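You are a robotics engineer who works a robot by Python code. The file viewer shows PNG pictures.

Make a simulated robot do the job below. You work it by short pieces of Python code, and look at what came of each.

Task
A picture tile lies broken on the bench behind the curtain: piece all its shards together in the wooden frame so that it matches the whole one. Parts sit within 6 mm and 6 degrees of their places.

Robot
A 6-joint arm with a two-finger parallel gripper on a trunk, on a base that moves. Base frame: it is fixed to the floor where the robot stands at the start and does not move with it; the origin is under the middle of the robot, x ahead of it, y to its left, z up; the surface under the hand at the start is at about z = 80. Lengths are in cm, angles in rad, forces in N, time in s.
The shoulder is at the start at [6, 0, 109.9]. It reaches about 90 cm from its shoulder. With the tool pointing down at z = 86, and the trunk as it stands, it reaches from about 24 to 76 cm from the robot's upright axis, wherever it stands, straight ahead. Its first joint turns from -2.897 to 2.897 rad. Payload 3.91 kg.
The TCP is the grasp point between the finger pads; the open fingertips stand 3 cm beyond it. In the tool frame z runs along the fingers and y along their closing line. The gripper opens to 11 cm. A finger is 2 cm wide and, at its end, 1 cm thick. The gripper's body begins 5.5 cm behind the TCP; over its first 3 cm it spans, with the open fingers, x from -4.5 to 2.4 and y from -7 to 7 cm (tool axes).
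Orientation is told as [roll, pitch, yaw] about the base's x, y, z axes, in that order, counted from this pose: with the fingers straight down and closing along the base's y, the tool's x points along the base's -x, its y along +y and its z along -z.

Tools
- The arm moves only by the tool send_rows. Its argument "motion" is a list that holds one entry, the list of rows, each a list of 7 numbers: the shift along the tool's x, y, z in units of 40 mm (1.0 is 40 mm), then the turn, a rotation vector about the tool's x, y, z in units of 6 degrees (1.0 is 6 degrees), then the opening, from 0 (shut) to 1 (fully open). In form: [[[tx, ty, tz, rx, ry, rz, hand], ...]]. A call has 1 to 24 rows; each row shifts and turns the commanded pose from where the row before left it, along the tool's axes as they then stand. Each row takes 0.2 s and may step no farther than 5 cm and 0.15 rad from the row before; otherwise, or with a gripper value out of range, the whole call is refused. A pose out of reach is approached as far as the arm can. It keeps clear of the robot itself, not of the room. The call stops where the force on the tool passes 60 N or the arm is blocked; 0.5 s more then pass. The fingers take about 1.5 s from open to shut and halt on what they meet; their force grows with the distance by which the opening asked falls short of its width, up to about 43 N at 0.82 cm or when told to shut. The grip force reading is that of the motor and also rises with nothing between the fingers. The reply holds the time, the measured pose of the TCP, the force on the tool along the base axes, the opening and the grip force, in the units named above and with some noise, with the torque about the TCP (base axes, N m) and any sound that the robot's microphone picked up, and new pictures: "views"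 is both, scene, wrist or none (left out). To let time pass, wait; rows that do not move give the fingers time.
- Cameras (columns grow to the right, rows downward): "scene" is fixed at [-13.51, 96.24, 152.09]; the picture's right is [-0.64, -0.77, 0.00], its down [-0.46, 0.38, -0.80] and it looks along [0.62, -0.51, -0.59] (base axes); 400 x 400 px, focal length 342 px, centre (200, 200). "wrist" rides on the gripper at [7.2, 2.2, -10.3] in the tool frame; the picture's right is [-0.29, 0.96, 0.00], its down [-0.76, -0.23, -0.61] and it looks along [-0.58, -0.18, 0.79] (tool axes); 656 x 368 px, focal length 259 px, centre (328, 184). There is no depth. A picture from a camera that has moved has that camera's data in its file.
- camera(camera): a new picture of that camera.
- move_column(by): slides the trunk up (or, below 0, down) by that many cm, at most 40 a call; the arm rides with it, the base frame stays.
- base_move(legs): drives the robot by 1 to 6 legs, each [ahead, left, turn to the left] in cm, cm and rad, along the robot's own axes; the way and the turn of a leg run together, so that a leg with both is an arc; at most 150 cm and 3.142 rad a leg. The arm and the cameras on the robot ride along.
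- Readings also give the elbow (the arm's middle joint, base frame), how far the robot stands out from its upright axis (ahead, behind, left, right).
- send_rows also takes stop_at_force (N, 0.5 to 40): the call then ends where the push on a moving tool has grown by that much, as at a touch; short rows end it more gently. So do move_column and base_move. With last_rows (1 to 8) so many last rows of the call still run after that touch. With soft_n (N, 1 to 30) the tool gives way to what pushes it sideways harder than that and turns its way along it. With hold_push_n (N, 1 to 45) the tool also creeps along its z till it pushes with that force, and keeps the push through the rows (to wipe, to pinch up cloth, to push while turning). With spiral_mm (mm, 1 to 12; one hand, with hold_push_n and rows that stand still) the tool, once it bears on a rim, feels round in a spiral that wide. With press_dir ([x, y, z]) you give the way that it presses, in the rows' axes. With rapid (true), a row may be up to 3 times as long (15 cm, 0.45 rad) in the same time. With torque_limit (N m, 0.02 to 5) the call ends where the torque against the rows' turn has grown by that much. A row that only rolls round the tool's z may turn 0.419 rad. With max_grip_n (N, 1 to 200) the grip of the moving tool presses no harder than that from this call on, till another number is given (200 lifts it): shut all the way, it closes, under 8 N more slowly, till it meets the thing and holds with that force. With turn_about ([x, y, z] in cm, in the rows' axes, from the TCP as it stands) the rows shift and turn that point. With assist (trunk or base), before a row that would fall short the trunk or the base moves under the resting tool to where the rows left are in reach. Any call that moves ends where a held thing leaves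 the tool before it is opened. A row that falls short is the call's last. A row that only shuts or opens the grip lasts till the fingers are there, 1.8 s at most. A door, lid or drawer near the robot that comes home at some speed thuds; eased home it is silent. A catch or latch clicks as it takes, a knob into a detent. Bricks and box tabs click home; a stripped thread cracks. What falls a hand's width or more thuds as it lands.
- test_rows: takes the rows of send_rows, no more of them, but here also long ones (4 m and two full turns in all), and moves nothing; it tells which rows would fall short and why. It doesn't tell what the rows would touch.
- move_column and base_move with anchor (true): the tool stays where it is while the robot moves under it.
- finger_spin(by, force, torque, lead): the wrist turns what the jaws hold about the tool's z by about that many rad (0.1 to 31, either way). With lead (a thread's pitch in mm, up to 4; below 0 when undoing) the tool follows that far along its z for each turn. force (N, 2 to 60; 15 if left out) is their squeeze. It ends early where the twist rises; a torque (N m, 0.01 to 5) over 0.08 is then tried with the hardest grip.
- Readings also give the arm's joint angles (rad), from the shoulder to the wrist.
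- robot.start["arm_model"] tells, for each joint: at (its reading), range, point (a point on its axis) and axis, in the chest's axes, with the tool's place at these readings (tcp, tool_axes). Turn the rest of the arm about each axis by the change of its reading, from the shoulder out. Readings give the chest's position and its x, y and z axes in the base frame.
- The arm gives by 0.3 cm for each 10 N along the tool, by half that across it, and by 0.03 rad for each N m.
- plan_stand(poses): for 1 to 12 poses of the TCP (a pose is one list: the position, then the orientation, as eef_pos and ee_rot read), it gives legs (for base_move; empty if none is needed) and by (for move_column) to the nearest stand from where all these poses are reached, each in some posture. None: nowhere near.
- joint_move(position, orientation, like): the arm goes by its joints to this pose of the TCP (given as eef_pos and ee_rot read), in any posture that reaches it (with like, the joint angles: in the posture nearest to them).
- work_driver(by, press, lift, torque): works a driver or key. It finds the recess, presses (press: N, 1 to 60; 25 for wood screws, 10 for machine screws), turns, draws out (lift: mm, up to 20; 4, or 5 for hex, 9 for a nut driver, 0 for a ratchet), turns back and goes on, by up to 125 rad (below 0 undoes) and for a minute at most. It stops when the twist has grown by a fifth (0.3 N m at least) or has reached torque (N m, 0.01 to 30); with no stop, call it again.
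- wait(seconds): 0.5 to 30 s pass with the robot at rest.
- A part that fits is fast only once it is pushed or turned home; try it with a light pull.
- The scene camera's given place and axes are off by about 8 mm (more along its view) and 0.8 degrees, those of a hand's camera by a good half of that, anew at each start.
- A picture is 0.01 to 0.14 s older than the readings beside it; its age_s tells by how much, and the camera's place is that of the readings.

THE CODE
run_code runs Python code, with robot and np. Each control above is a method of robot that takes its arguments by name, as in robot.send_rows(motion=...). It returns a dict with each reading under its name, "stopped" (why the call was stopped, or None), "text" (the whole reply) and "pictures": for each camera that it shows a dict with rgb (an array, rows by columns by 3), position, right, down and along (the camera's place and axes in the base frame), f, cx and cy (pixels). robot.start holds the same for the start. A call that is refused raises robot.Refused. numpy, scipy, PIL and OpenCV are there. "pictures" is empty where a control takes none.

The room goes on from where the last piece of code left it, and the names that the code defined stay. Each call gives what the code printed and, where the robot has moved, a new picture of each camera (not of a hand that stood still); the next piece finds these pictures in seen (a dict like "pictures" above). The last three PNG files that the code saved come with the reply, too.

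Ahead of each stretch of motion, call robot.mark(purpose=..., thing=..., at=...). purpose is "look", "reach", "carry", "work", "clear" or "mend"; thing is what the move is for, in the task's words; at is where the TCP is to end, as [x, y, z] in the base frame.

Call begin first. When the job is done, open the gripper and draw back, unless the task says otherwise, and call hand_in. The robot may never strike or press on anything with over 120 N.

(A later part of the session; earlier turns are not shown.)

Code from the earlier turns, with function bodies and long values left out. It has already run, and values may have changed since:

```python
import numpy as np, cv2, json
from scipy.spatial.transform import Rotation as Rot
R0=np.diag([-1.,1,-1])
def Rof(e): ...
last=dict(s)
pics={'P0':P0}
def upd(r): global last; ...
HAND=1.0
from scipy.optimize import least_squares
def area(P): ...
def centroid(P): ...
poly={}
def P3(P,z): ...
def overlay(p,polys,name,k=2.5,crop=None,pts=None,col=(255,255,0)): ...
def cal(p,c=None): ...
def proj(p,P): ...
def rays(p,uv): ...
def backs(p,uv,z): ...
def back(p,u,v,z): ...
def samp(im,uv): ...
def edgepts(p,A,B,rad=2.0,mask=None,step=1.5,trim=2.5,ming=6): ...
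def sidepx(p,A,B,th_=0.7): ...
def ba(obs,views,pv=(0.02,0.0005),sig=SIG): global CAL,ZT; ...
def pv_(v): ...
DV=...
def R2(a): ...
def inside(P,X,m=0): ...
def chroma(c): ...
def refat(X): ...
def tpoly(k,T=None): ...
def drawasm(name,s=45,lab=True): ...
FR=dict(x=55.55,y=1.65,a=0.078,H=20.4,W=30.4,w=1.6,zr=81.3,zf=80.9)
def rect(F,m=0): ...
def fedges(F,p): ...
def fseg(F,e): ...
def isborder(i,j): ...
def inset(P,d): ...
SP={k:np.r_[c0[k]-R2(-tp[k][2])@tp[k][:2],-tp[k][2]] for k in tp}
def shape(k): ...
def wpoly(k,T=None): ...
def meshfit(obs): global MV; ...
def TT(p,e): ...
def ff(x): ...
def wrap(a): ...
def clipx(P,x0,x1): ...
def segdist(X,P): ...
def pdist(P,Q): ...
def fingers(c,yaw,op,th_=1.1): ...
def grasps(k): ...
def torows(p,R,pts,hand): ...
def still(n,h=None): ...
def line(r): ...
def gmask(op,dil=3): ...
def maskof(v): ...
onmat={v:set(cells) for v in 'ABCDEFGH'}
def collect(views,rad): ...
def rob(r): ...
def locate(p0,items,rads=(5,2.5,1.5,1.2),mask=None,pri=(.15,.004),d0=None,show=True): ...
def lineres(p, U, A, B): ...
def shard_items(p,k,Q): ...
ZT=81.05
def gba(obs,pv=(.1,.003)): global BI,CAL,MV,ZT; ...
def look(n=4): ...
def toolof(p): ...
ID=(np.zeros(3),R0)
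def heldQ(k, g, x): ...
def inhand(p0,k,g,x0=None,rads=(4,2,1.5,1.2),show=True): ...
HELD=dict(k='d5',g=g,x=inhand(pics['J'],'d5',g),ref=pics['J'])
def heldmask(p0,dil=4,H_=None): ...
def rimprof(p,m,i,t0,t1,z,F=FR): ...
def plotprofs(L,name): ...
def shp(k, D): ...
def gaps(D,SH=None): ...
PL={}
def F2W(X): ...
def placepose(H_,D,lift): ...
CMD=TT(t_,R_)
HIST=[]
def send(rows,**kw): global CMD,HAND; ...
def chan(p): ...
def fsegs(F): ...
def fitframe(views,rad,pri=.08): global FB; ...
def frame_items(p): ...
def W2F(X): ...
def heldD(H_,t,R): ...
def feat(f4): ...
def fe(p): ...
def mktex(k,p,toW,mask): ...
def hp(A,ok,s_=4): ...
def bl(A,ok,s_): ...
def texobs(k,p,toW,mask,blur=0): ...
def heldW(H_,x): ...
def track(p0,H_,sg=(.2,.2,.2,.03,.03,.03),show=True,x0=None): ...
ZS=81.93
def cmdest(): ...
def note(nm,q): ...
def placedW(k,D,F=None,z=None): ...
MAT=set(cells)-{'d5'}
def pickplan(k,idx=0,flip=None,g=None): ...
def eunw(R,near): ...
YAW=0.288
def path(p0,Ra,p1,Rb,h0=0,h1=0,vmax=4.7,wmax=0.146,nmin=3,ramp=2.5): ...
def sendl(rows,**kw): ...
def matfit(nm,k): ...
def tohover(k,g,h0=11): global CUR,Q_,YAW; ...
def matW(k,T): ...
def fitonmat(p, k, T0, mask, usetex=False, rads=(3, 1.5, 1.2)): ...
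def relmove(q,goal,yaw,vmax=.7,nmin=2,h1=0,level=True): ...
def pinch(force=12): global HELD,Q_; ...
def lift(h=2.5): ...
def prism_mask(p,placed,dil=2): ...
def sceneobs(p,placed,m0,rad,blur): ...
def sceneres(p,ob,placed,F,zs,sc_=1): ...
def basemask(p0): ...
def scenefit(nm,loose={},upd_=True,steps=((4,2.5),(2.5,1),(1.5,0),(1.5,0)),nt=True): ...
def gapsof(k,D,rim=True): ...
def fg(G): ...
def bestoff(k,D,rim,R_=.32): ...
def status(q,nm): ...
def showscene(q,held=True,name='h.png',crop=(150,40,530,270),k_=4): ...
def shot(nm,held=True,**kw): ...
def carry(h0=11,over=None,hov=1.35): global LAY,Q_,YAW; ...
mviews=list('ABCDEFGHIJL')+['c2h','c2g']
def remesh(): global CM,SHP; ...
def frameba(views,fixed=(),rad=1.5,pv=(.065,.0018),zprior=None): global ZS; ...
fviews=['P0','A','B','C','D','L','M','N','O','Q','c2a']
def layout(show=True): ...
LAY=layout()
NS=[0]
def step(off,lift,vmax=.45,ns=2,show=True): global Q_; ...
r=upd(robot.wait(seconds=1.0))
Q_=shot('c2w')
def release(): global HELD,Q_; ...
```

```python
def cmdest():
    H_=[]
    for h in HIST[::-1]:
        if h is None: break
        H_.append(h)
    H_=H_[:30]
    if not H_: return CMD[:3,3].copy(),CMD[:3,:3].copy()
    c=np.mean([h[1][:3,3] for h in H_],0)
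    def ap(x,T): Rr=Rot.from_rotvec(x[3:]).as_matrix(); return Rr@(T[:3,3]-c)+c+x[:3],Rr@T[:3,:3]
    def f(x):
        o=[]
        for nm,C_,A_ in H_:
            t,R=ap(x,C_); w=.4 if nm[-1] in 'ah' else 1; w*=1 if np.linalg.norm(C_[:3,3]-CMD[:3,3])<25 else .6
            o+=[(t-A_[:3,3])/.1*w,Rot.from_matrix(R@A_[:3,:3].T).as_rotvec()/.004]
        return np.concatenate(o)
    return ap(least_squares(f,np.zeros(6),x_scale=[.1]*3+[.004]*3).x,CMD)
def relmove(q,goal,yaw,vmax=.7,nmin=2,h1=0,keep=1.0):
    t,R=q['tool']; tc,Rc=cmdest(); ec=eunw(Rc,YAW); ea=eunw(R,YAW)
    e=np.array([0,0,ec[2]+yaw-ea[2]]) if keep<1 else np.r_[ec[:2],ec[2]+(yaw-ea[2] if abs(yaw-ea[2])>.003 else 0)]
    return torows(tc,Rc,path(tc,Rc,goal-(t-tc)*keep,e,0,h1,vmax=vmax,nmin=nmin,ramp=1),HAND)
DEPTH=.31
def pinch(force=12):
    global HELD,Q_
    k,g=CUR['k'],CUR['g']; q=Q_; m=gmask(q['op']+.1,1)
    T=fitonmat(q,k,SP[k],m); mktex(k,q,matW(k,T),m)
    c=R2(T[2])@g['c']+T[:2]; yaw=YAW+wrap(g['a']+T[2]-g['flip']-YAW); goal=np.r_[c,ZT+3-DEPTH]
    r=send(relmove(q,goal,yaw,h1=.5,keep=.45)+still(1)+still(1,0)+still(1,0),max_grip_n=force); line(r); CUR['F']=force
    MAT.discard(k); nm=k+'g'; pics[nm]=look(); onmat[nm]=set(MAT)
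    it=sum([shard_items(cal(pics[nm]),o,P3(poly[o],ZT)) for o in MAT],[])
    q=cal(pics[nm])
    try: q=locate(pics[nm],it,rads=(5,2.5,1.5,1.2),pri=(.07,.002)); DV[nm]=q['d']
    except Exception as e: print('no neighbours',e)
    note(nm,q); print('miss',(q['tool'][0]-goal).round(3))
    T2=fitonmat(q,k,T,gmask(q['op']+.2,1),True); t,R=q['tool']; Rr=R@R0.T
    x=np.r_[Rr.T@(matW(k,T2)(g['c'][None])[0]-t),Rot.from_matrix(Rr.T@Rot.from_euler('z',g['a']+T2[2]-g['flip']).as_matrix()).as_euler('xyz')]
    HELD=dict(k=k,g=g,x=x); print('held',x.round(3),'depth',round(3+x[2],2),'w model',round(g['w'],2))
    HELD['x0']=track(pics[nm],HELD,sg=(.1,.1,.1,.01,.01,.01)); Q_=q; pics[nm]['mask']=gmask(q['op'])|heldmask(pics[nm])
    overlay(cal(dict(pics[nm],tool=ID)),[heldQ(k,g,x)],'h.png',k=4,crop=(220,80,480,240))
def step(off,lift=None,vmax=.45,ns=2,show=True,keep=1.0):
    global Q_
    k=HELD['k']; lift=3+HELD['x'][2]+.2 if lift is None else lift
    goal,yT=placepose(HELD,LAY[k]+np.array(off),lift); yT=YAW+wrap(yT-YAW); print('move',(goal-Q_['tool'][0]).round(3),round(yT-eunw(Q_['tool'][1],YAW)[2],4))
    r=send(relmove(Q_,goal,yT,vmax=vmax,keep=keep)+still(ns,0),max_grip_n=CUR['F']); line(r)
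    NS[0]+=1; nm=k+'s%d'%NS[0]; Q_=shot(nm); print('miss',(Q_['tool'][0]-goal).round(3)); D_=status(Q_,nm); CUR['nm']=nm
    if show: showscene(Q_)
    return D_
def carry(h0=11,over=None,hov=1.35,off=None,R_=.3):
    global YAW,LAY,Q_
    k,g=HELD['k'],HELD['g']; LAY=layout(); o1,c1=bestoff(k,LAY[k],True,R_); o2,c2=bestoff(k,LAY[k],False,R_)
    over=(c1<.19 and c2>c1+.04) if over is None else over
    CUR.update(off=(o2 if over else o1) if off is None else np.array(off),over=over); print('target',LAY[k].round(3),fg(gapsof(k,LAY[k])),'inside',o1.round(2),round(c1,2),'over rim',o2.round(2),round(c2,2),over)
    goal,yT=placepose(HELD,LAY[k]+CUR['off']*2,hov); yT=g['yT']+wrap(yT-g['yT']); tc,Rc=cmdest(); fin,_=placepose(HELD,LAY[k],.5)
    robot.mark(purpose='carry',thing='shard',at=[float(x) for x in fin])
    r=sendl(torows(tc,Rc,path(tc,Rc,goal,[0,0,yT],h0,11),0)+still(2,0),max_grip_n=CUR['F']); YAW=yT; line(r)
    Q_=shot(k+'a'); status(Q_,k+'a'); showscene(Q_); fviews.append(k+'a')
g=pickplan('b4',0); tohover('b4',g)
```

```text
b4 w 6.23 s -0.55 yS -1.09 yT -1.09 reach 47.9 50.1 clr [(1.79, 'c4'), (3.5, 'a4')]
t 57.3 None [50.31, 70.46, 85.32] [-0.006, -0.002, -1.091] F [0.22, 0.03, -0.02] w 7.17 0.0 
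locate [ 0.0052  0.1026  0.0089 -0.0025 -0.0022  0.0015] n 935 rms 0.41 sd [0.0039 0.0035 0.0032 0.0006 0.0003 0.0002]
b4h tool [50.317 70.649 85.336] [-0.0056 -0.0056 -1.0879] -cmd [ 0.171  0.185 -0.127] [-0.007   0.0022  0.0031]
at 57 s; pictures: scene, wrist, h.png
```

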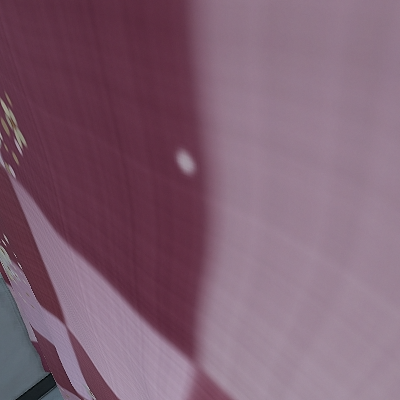

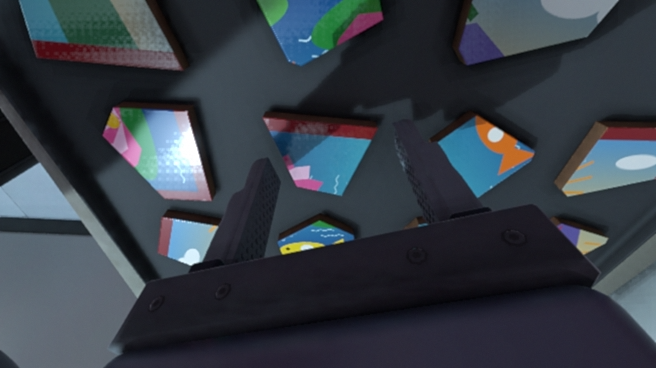

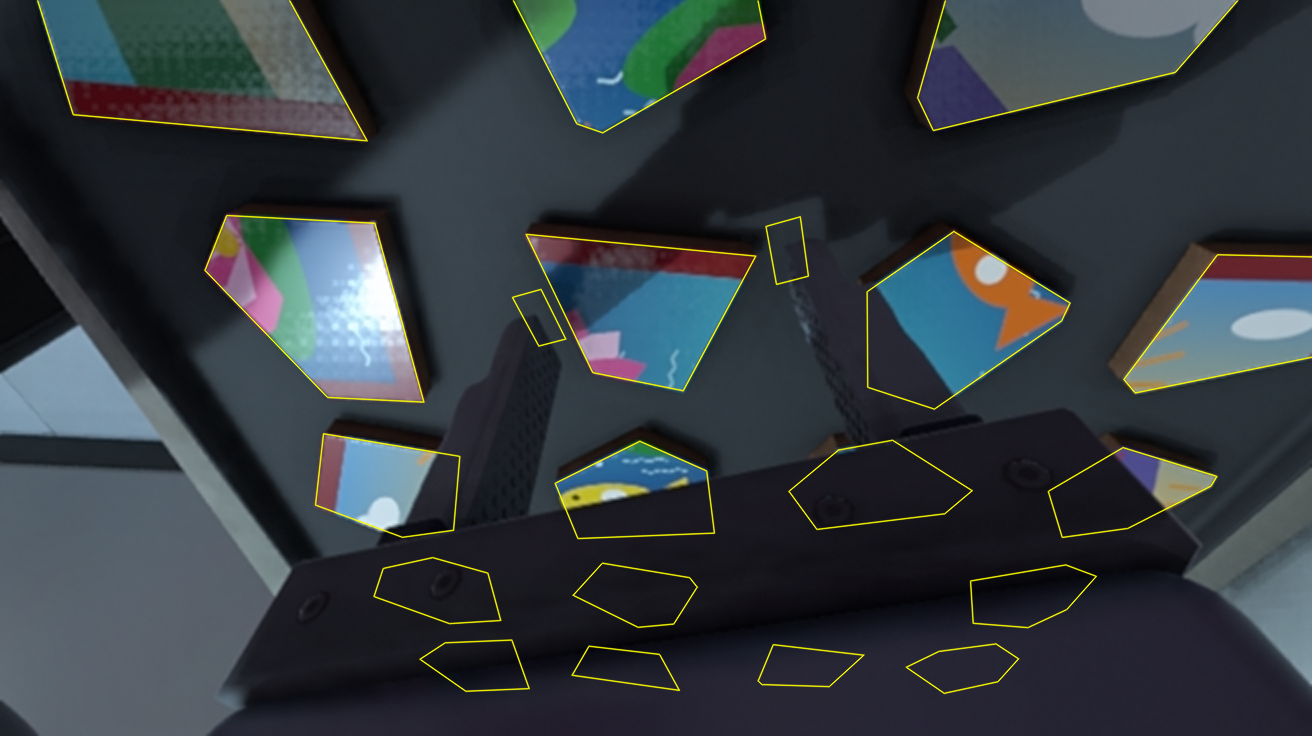

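```python
mviews.append('b4h')
obs=collect(mviews,1.5); gba(obs,pv=(.075,.002)); remesh(); print(DV['b4h'].round(4))
g=pickplan('b4',0); CUR['g']=g; Q_=pv_('b4h'); HIST[-1]=('b4h',HIST[-1][1],TT(*Q_['tool']))
pinch()
```

```text
[20.0811 30.059   0.052   0.322   0.4435 81.1067 -0.0008  0.0039  0.0046  0.4166 -0.2402  0.2559  0.9418  0.118 ] 
 sd [0.0804 0.108  0.0106 0.0362 0.0411 0.0543 0.0007 0.0008 0.0009 0.0327 0.025  0.0501 0.0261 0.2234] 0.229 8939 [-0.29  0.05 -0.36 -0.58  1.17  0.01  1.18  0.94]
[ 0.0003  0.0842  0.0197 -0.0017 -0.0015  0.001 ]
b4 w 6.22 s -0.50 yS -1.09 yT -1.08 reach 47.7 50.2 clr [(1.79, 'c4'), (3.54, 'a4')]
on mat shift [-0.003 -0.001 -0.001] rms 0.16
t 59.4 None [50.23, 70.29, 83.89] [-0.003, -0.001, -1.09] F [0.19, -0.04, 0.08] w 6.15 8.8 
locate [-0.028   0.0805 -0.0677 -0.0018 -0.0012  0.    ] n 796 rms 0.32 sd [0.003  0.0023 0.003  0.0005 0.0002 0.0002]
b4g tool [50.233 70.435 83.774] [-0.0024 -0.0033 -1.0886] -cmd [ 0.114  0.079 -0.047] [-0.0036  0.0006  0.0006]
miss [ 0.088  0.025 -0.022]
on mat shift [ 0.035  0.006 -0.002] rms 0.33
held [-0.015 -0.048 -2.668  0.002  0.003  0.   ] depth 0.33 w model 6.22
track [-0.015  0.009  0.023 -0.001  0.001 -0.001] n 97 rms 0.49 sd [0.029 0.017 0.051 0.007 0.007 0.004]
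at 59 s; pictures: scene, wrist, h.png
```

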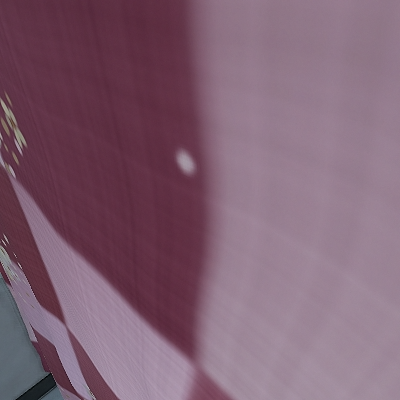

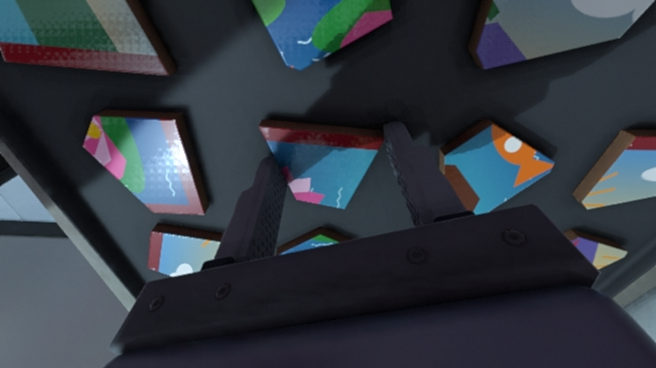

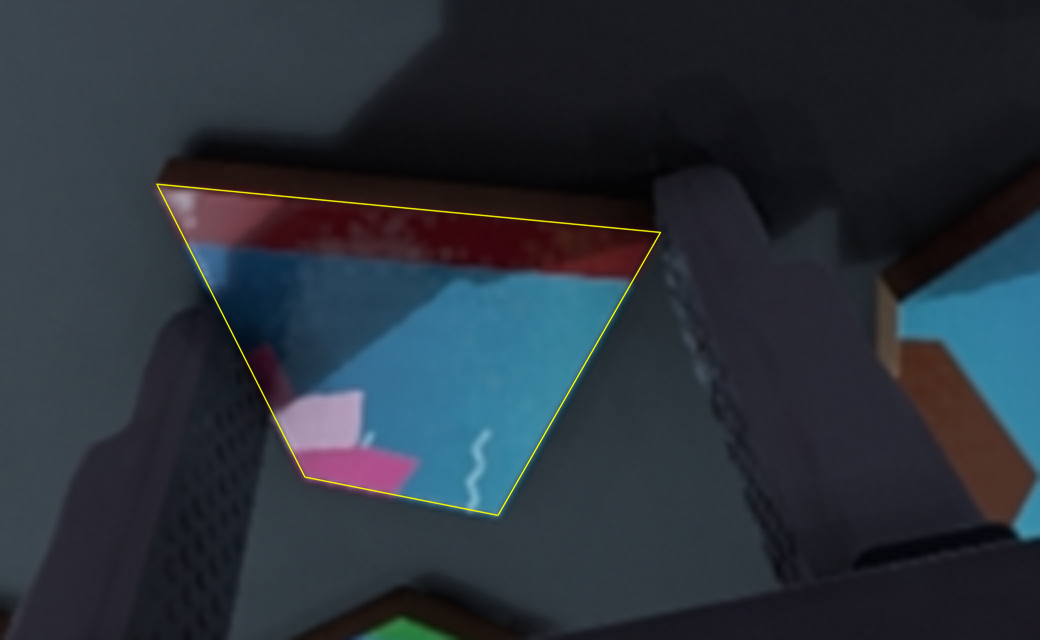

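```python
frameba(fviews+['c2s3'])
carry()
```

```text
{'x': 55.134, 'y': 1.649, 'a': 0.085, 'H': 20.074, 'W': 30.098, 'w': 1.81, 'zr': 81.477, 'ZS': 81.972} sd [0.025 0.027 0.001 0.028 0.039 0.005 0.03  0.031] rms 0.207
{'d5': [0.01, -0.029, 0.005], 'c2': [-0.081, -0.018, 0.011]}
open joints min 0.050 med 0.068; border [0.08, 0.1, 0.12, 0.16]
target [ 0.045 -0.034  0.001] {'d5': [0.08, 0.06], 'left': [0.1, 0.11]} inside [-0.25 -0.16  0.  ] 0.26 over rim [-0.29  0.07  0.  ] 0.36 False
t 63.3 None [51.12, 14.36, 86.03] [0.0, -0.002, -1.082] F [-0.24, 0.03, -0.7] w 6.15 9.3 
scene [-0.0189  0.0278  0.0251 -0.0007  0.0017  0.0007] n 278 140 rms 0.24 sd [0.017 0.011 0.014] moved {}
b4a tool [51.102 14.363 86.117] [-0.0023 -0.0016 -1.0808] -cmd [-0.052 -0.064  0.123] [-0.0024  0.0011 -0.0004]
slip [-0.002 -0.002 -0.003 -0.001 -0.003  0.001] 
  D [-0.545 -0.444  0.001] err [-0.59 -0.41 -0.  ] under 1.47..1.48 tips over tops [1.14 1.15] gaps {'d5': [0.53, 0.52], 'left': [0.51, 0.52]}
at 63 s; pictures: scene, wrist, h.png
```

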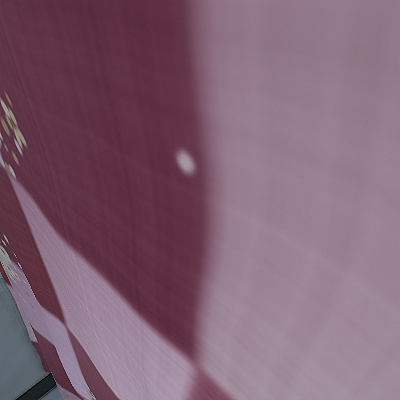

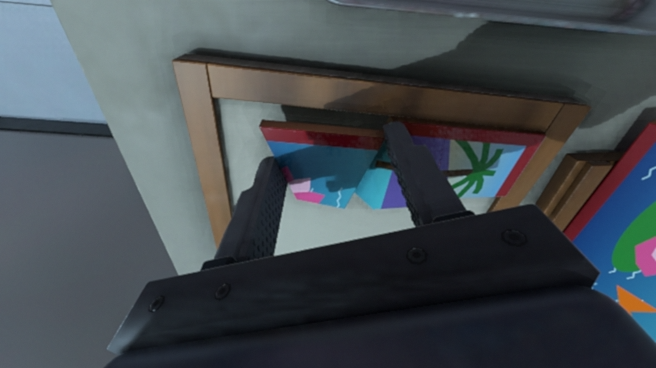

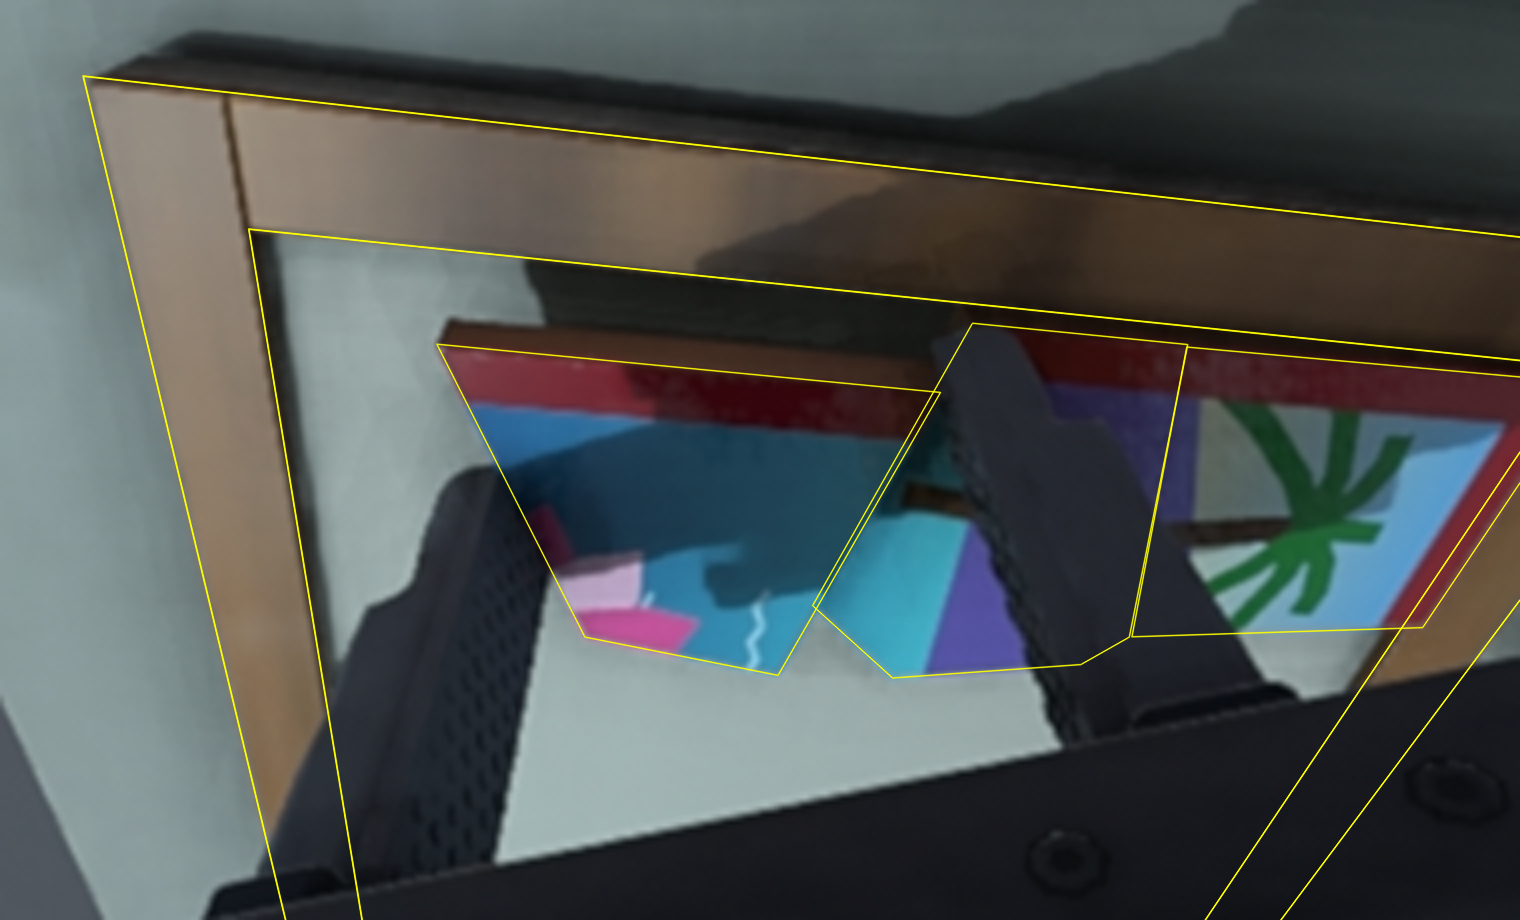

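```python
step(CUR['off']*.7,keep=.5,show=False)
step([0,0,0],vmax=.15)
```

```text
move [ 0.381  0.324 -0.944] 0.0002
t 65.4 None [51.4, 14.59, 85.21] [0.0, -0.002, -1.082] F [-0.01, -0.06, -0.36] w 6.15 9.1 
scene [ 0.0945  0.0359  0.0121 -0.0004  0.0013  0.0014] n 273 123 rms 0.22 sd [0.017 0.01  0.012] moved {}
b4s4 tool [51.533 14.676 85.216] [-0.0023 -0.0018 -1.0812] -cmd [ 0.023 -0.04   0.095] [-0.0025  0.001  -0.001 ]
miss [ 0.051 -0.012  0.044]
slip [ 0.007 -0.004 -0.018 -0.002 -0.004  0.   ] 
  D [-0.088 -0.17   0.001] err [-0.133 -0.135 -0.001] under 0.57..0.58 tips over tops [0.24 0.25] gaps {'d5': [0.15, 0.14], 'left': [0.24, 0.24]}
move [ 0.117  0.138 -0.044] 0.0006
t 66.4 None [51.47, 14.68, 85.06] [0.0, -0.001, -1.082] F [-0.18, 0.2, -0.03] w 6.15 8.2 
scene [ 0.0937  0.0037  0.0378 -0.0008  0.0009  0.0008] n 272 117 rms 0.22 sd [0.017 0.01  0.012] moved {}
b4s5 tool [51.593 14.822 85.133] [-0.0016 -0.0014 -1.0808] -cmd [-0.032 -0.03   0.05 ] [-0.0017  0.0006 -0.0005]
miss [-0.058  0.008 -0.04 ]
slip [ 0.009 -0.005 -0.022 -0.002 -0.004  0.   ] 
  D [-0.015 -0.027  0.001] err [-0.06   0.007 -0.   ] under 0.48..0.50 tips over tops [0.15 0.17] gaps {'d5': [0.1, 0.1], 'left': [0.1, 0.1]}
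at 66 s; pictures: scene, wrist, h.png
```

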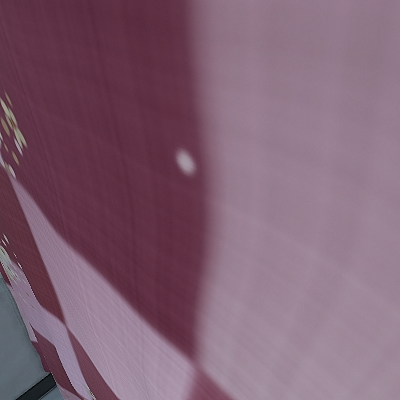

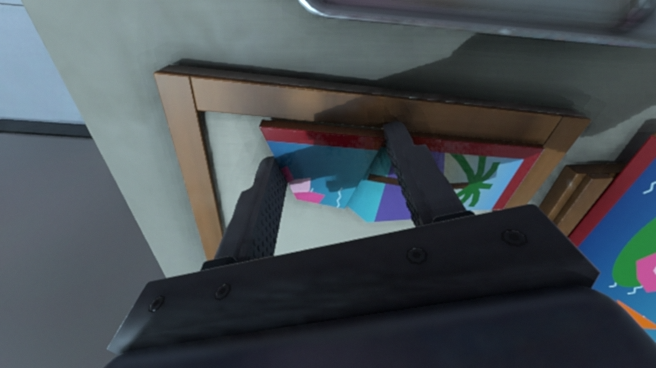

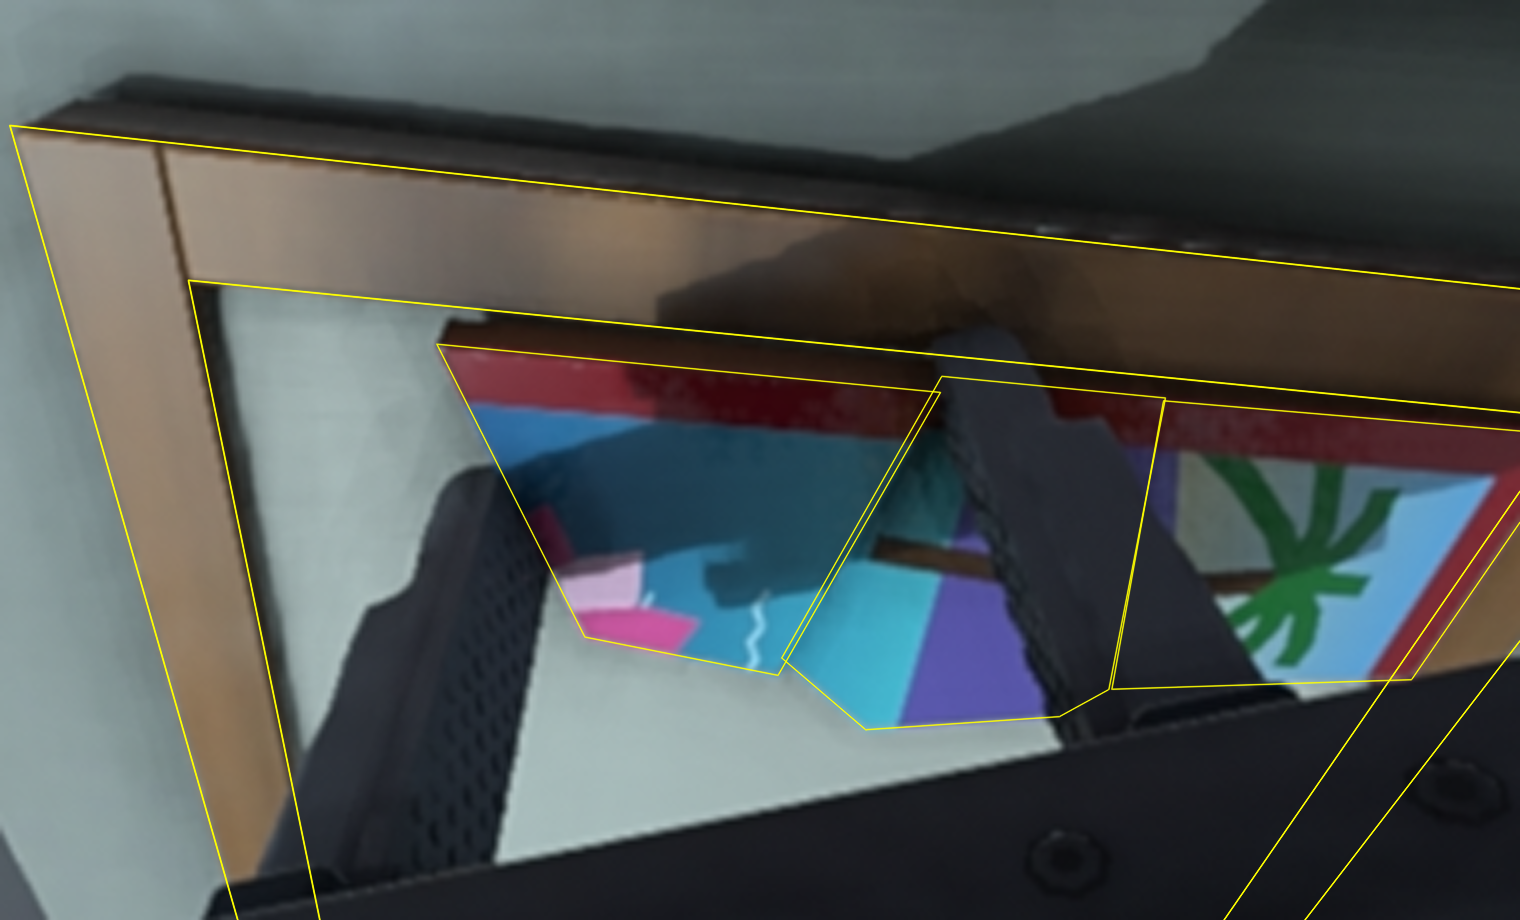

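```python
release()
for i in range(4): pickplan('a4',i)
for i in range(4): pickplan('c5',i)
```

```text
t 67.2 None [51.51, 14.7, 85.05] [-0.002, -0.001, -1.082] F [-0.11, 0.19, 0.17] w 6.88 0.1 
scene [ 0.077  -0.0036  0.0275 -0.0007 -0.0005  0.0012] n 255 199 rms 0.27 sd [0.017 0.01  0.012] moved {}
b4r tool [51.613 14.836 85.116] [-0.0015 -0.0016 -1.0803] -cmd [-0.011 -0.014  0.03 ] [-0.0018  0.0004 -0.0001]
track [ 0.033 -0.007 -0.056 -0.005 -0.004 -0.002] n 93 rms 0.5 sd [0.046 0.032 0.09  0.011 0.012 0.008]
b4 D [-0.006 -0.048 -0.004] drift [ 0.009 -0.021 -0.005] top height [-0.05 -0.03 -0.04 -0.07] gaps {'d5': [0.11, 0.08], 'left': [0.13, 0.11]}
a4 w 6.76 s 0.00 yS 0.13 yT -3.05 reach 37.8 47.5 clr [(0.54, 'a3'), (0.76, 'a5')]
a4 w 6.76 s 0.00 yS 0.12 yT -3.06 reach 37.8 47.5 clr [(0.54, 'a3'), (0.76, 'a5')]
a4 w 5.50 s 1.05 yS -1.45 yT 1.66 reach 38.1 48.7 clr [(3.43, 'a5'), (5.83, 'a3')]
a4 w 5.78 s -1.60 yS -1.05 yT 2.06 reach 38.7 48.9 clr [(1.38, 'a5'), (4.92, 'a3')]
c5 w 7.25 s 1.25 yS 1.39 yT -0.13 reach 60.5 63.2 clr [(3.03, 'b5'), (5.61, 'd4')]
c5 w 7.36 s -1.50 yS -1.39 yT -2.92 reach 61.0 63.7 clr [(2.81, 'b5'), (6.86, 'c4')]
c5 w 5.81 s 1.70 yS 0.04 yT -1.49 reach 58.1 60.7 clr [(1.08, 'c4'), (4.47, 'b5')]
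c5 w 5.92 s -2.00 yS 0.42 yT -1.11 reach 57.9 60.7 clr [(1.45, 'c4'), (4.44, 'b5')]
at 67 s; pictures: scene, wrist, h.png
```

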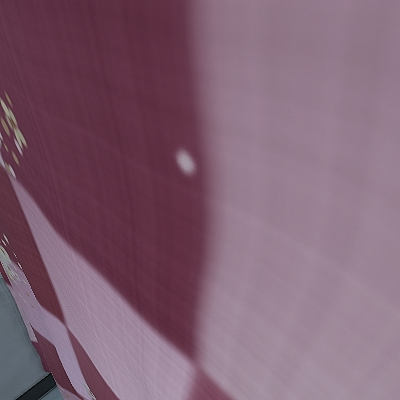

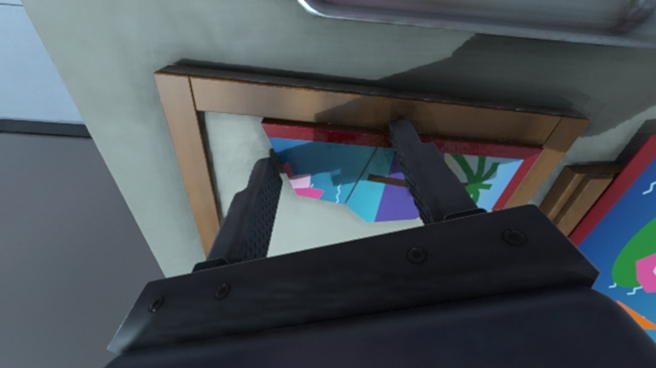

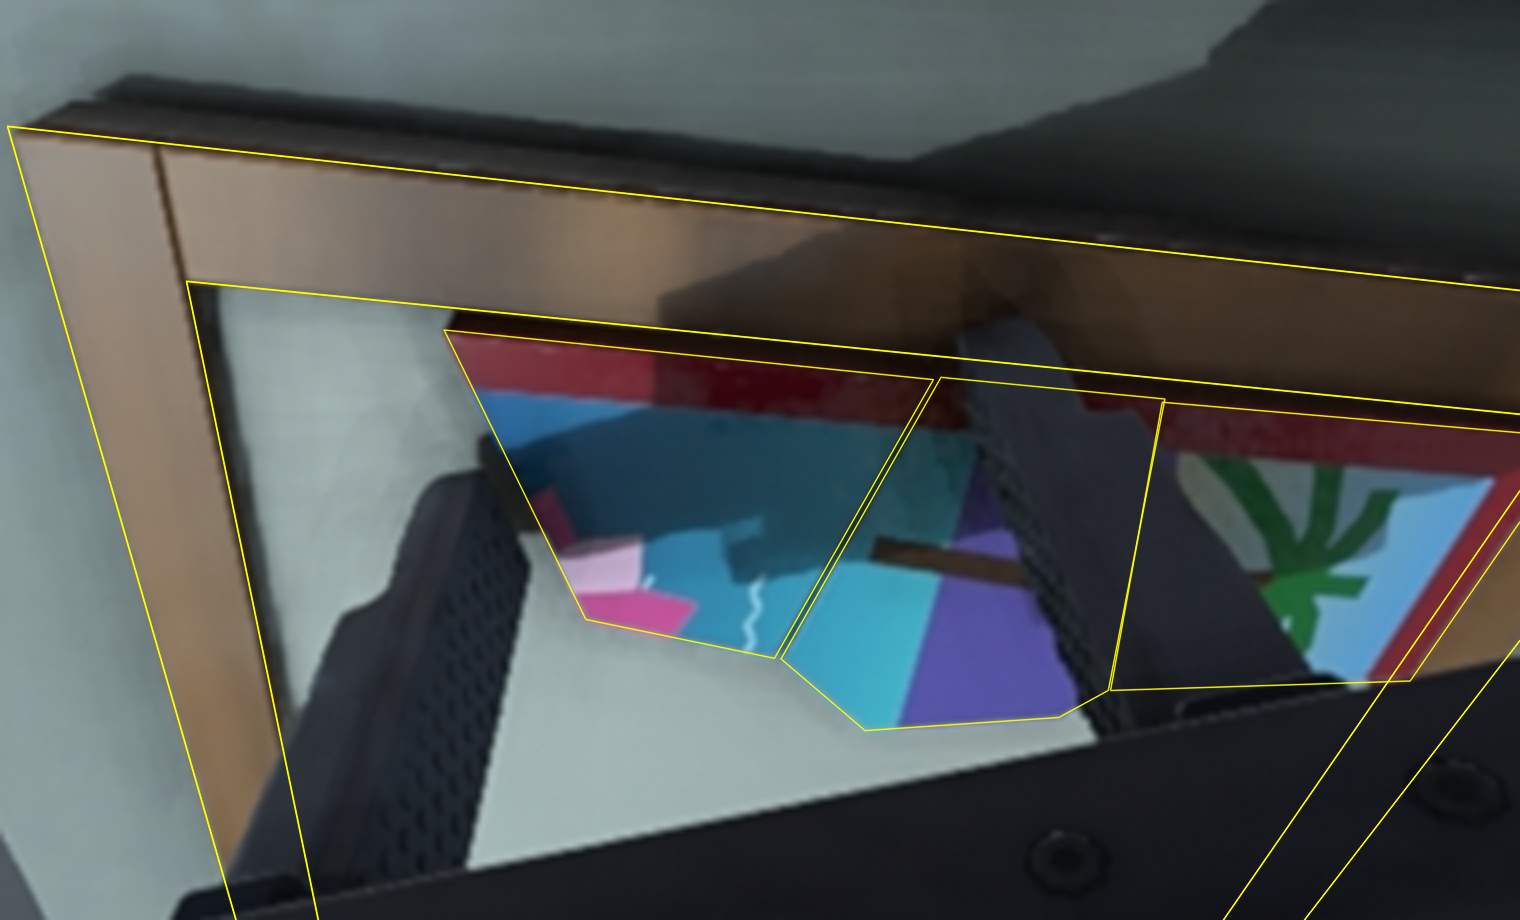

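```python
g=pickplan('a4',1); tohover('a4',g)
```

```text
a4 w 6.76 s 0.00 yS 0.12 yT -3.06 reach 37.8 47.5 clr [(0.54, 'a3'), (0.76, 'a5')]
t 71.7 None [39.81, 67.37, 85.59] [-0.003, 0.0, 0.117] F [-0.16, 0.25, -0.14] w 7.67 0.0 
locate [ 0.0437  0.0749  0.0112  0.0015 -0.0017  0.003 ] n 683 rms 0.247 sd [0.0055 0.0055 0.0046 0.0004 0.0009 0.0003]
a4h tool [39.93  67.468 85.505] [-0.0025 -0.0025  0.1218] -cmd [ 0.034 -0.054  0.007] [-0.002  -0.0026  0.0027]
at 72 s; pictures: scene, wrist, h.png
```

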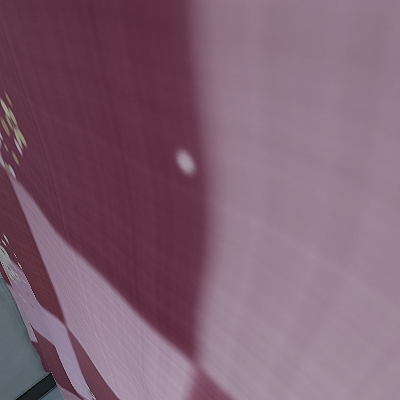

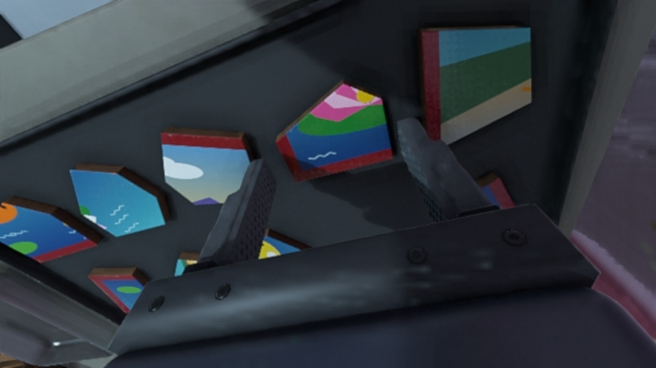

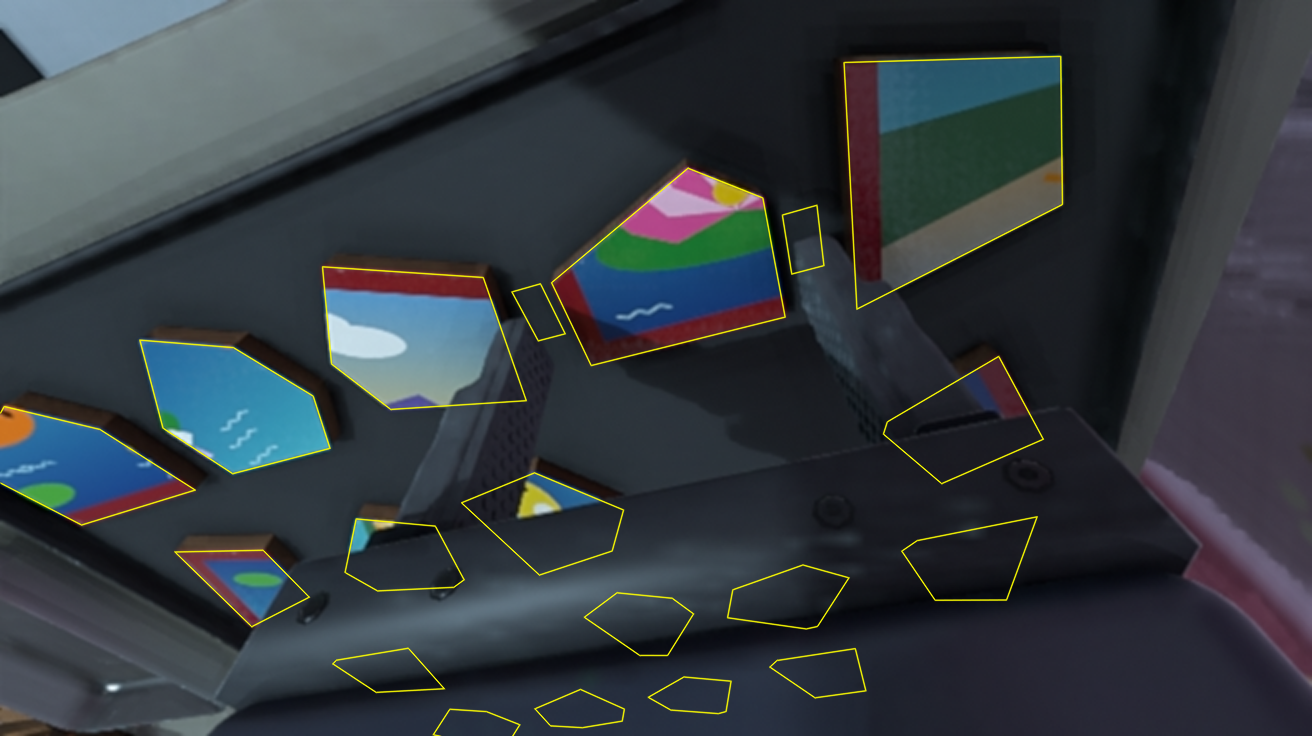

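```python
pinch()
```

```text
on mat shift [0.007 0.009 0.005] rms 0.18
t 74.1 None [39.75, 67.47, 83.97] [-0.009, 0.003, 0.12] F [-0.1, -0.13, -0.19] w 6.74 10.4 
locate [ 0.0148  0.0213 -0.0726  0.0022 -0.0013  0.001 ] n 524 rms 0.229 sd [0.0045 0.0067 0.0042 0.0005 0.0008 0.0003]
a4g tool [39.806 67.487 83.803] [-0.0067  0.0004  0.1206] -cmd [-0.048 -0.037  0.016] [-0.0065 -0.0004 -0.0013]
miss [-0.073 -0.02   0.007]
on mat shift [-0.021 -0.064 -0.005] rms 0.42
held [ 0.046 -0.032 -2.697  0.007 -0.    -0.001] depth 0.3 w model 6.76
track [-0.024  0.007  0.041 -0.    -0.004  0.   ] n 174 rms 0.37 sd [0.017 0.007 0.029 0.005 0.004 0.002]
at 74 s; pictures: scene, wrist, h.png
```

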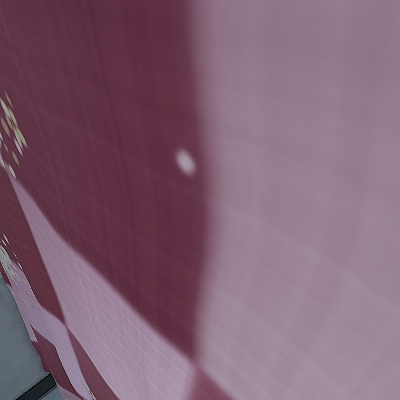

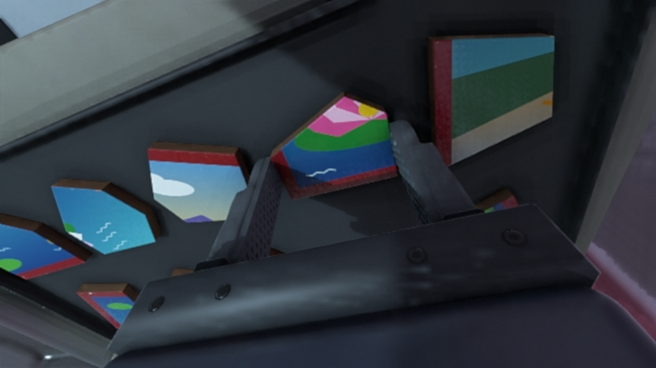

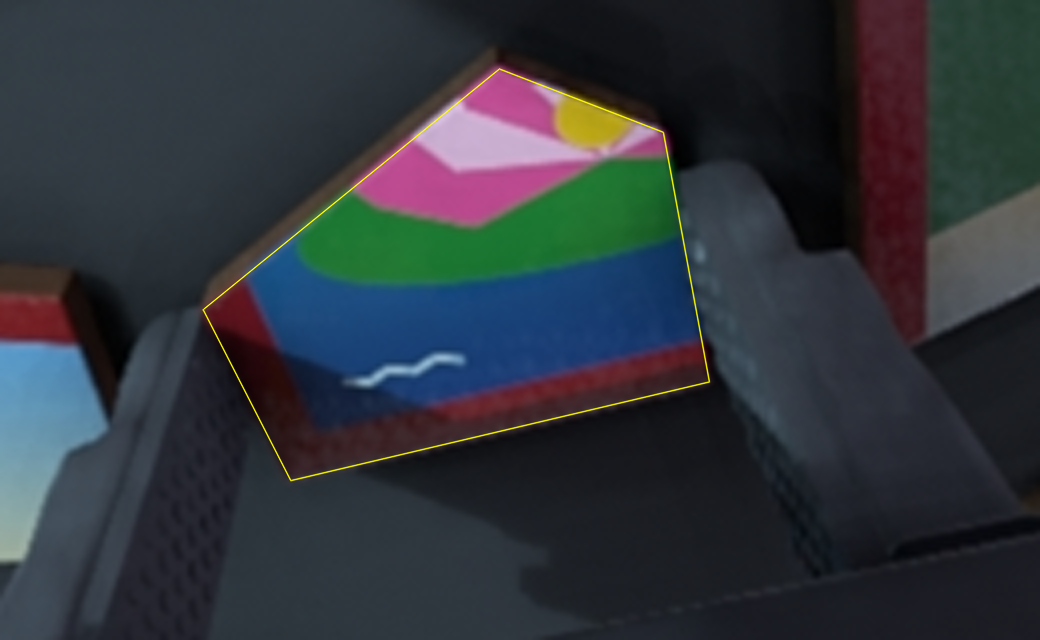

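```python
_path=path
def path(p0,Ra,p1,Rb,h0=0,h1=0,**kw):
    ea,eb=eunw(Ra,YAW),np.array(Rb,float); ang=np.linalg.norm(eb-ea)
    pts=_path(p0,Ra,p1,Rb,h0,h1,**kw)
    if ang<1.2: return pts
    n=len(_path(p0,Ra,p1,ea,h0,h1,**kw)); n=max(n,int(np.ceil(ang/.147+1.8)))
    P=_path(p0,Ra,p1,ea,h0,h1,**dict(kw,nmin=n)); w=np.ones(len(P)); w[0]=0; w[1]=.6; w[-1]=.6; s_=np.cumsum(w)/w.sum()
    return [(P[i][0],Rof(ea+(eb-ea)*s_[i])) for i in range(len(P))]
carry()
```

```text
open joints min 0.034 med 0.069; border [0.08, 0.11, 0.11, 0.16]
target [ 0.063 -0.04  -0.001] {'b4': [0.03, 0.05], 'bot': [0.12, 0.11], 'left': [0.11, 0.11]} inside [ 0.03 -0.3   0.  ] 0.13 over rim [-0.28 -0.11  0.  ] 0.33 True
t 80.4 None [46.0, 12.29, 86.2] [-0.002, -0.003, -3.05] F [-0.27, 0.06, -0.13] w 6.74 10.9 
scene [ 0.0435 -0.0871  0.0118 -0.0002 -0.0004  0.0004] n 186 75 rms 0.3 sd [0.023 0.021 0.028] moved {}
a4a tool [46.081 12.177 86.124] [-0.0014 -0.0025 -3.0492] -cmd [ 0.019 -0.036  0.108] [0.0011 0.0025 0.0067]
slip [ 0.014 -0.015 -0.034 -0.006 -0.022  0.002] 
  D [-0.5   -0.305  0.006] err [-0.563 -0.265  0.007] under 1.43..1.48 tips over tops [1.15 1.16] gaps {'b4': [0.63, 0.7], 'bot': [-0.47, -0.43], 'left': [0.37, 0.39]}
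at 80 s; pictures: scene, wrist, h.png
```

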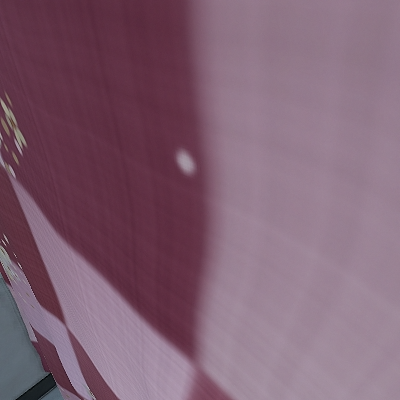

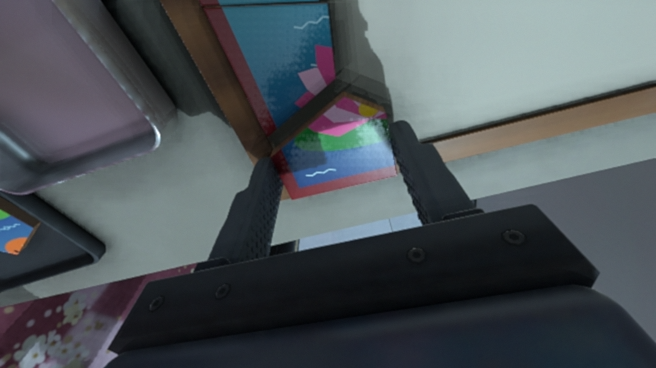

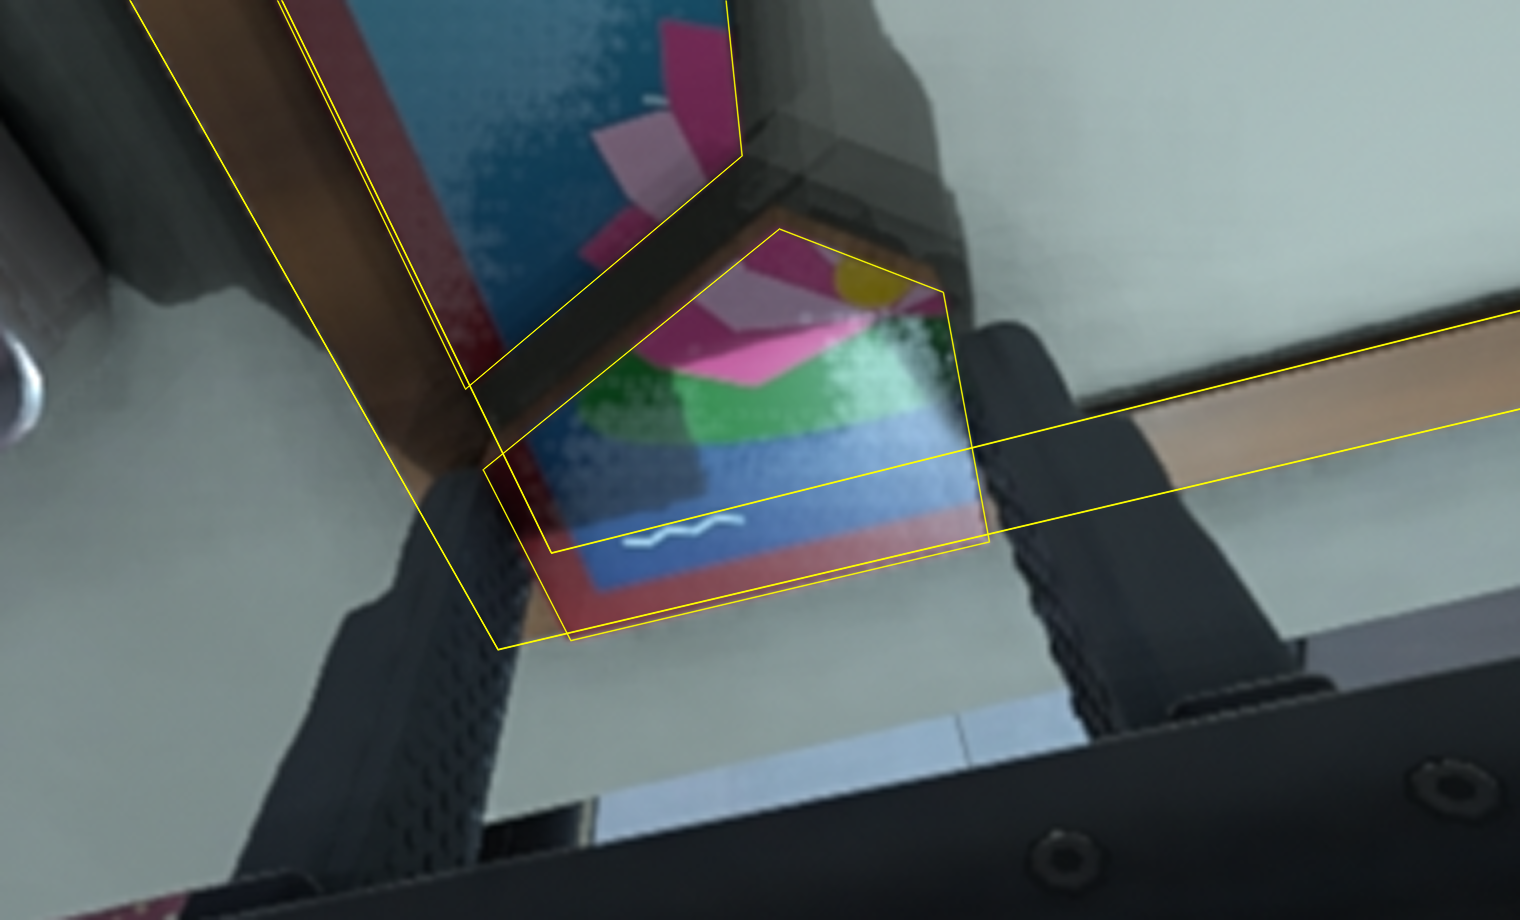

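```python
step(CUR['off']*.65,lift=.61,keep=.5,show=False)
step([0,0,0],lift=.54,vmax=.15)
```

```text
move [ 0.355  0.231 -0.844] -0.0071
t 81.5 None [46.24, 12.38, 85.31] [-0.002, -0.002, -3.06] F [-0.32, -0.23, -0.69] w 6.74 10.3 
scene [ 0.132  -0.0688 -0.0578 -0.0001 -0.0003  0.0002] n 210 83 rms 0.31 sd [0.022 0.017 0.024] moved {}
a4s6 tool [46.422 12.358 85.226] [-0.0029 -0.002  -3.0588] -cmd [-0.005 -0.062  0.   ] [0.0027 0.0021 0.004 ]
miss [-0.014 -0.051 -0.053]
slip [ 0.014 -0.014 -0.037 -0.008 -0.02   0.003] 
  D [-0.145 -0.148 -0.004] err [-0.208 -0.108 -0.003] under 0.54..0.58 tips over tops [0.24 0.26] gaps {'b4': [0.26, 0.28], 'bot': [-0.08, -0.11], 'left': [0.22, 0.21]}
move [ 0.19   0.134 -0.017] 0.0025
t 82.6 None [46.57, 12.37, 85.16] [-0.002, -0.002, -3.06] F [0.24, -0.43, -0.48] w 6.74 10.7 
scene [ 0.0794 -0.0085  0.0173  0.0006 -0.0013  0.0014] n 211 83 rms 0.34 sd [0.027 0.018 0.027] moved {'b4': [0.036, 0.012, -0.007]}
a4s7 tool [46.682 12.454 85.216] [-0.0026 -0.0012 -3.0578] -cmd [ 0.059 -0.092  0.007] [0.0023 0.0013 0.0048]
miss [ 0.07  -0.038  0.007]
slip [ 0.009 -0.012 -0.027 -0.008 -0.019  0.003] 
  D [ 0.125 -0.075 -0.003] err [ 0.062 -0.035 -0.001] under 0.53..0.56 tips over tops [0.23 0.25] gaps {'b4': [0.0, 0.07], 'bot': [0.18, 0.17], 'left': [0.15, 0.14]}
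at 83 s; pictures: scene, wrist, h.png
```

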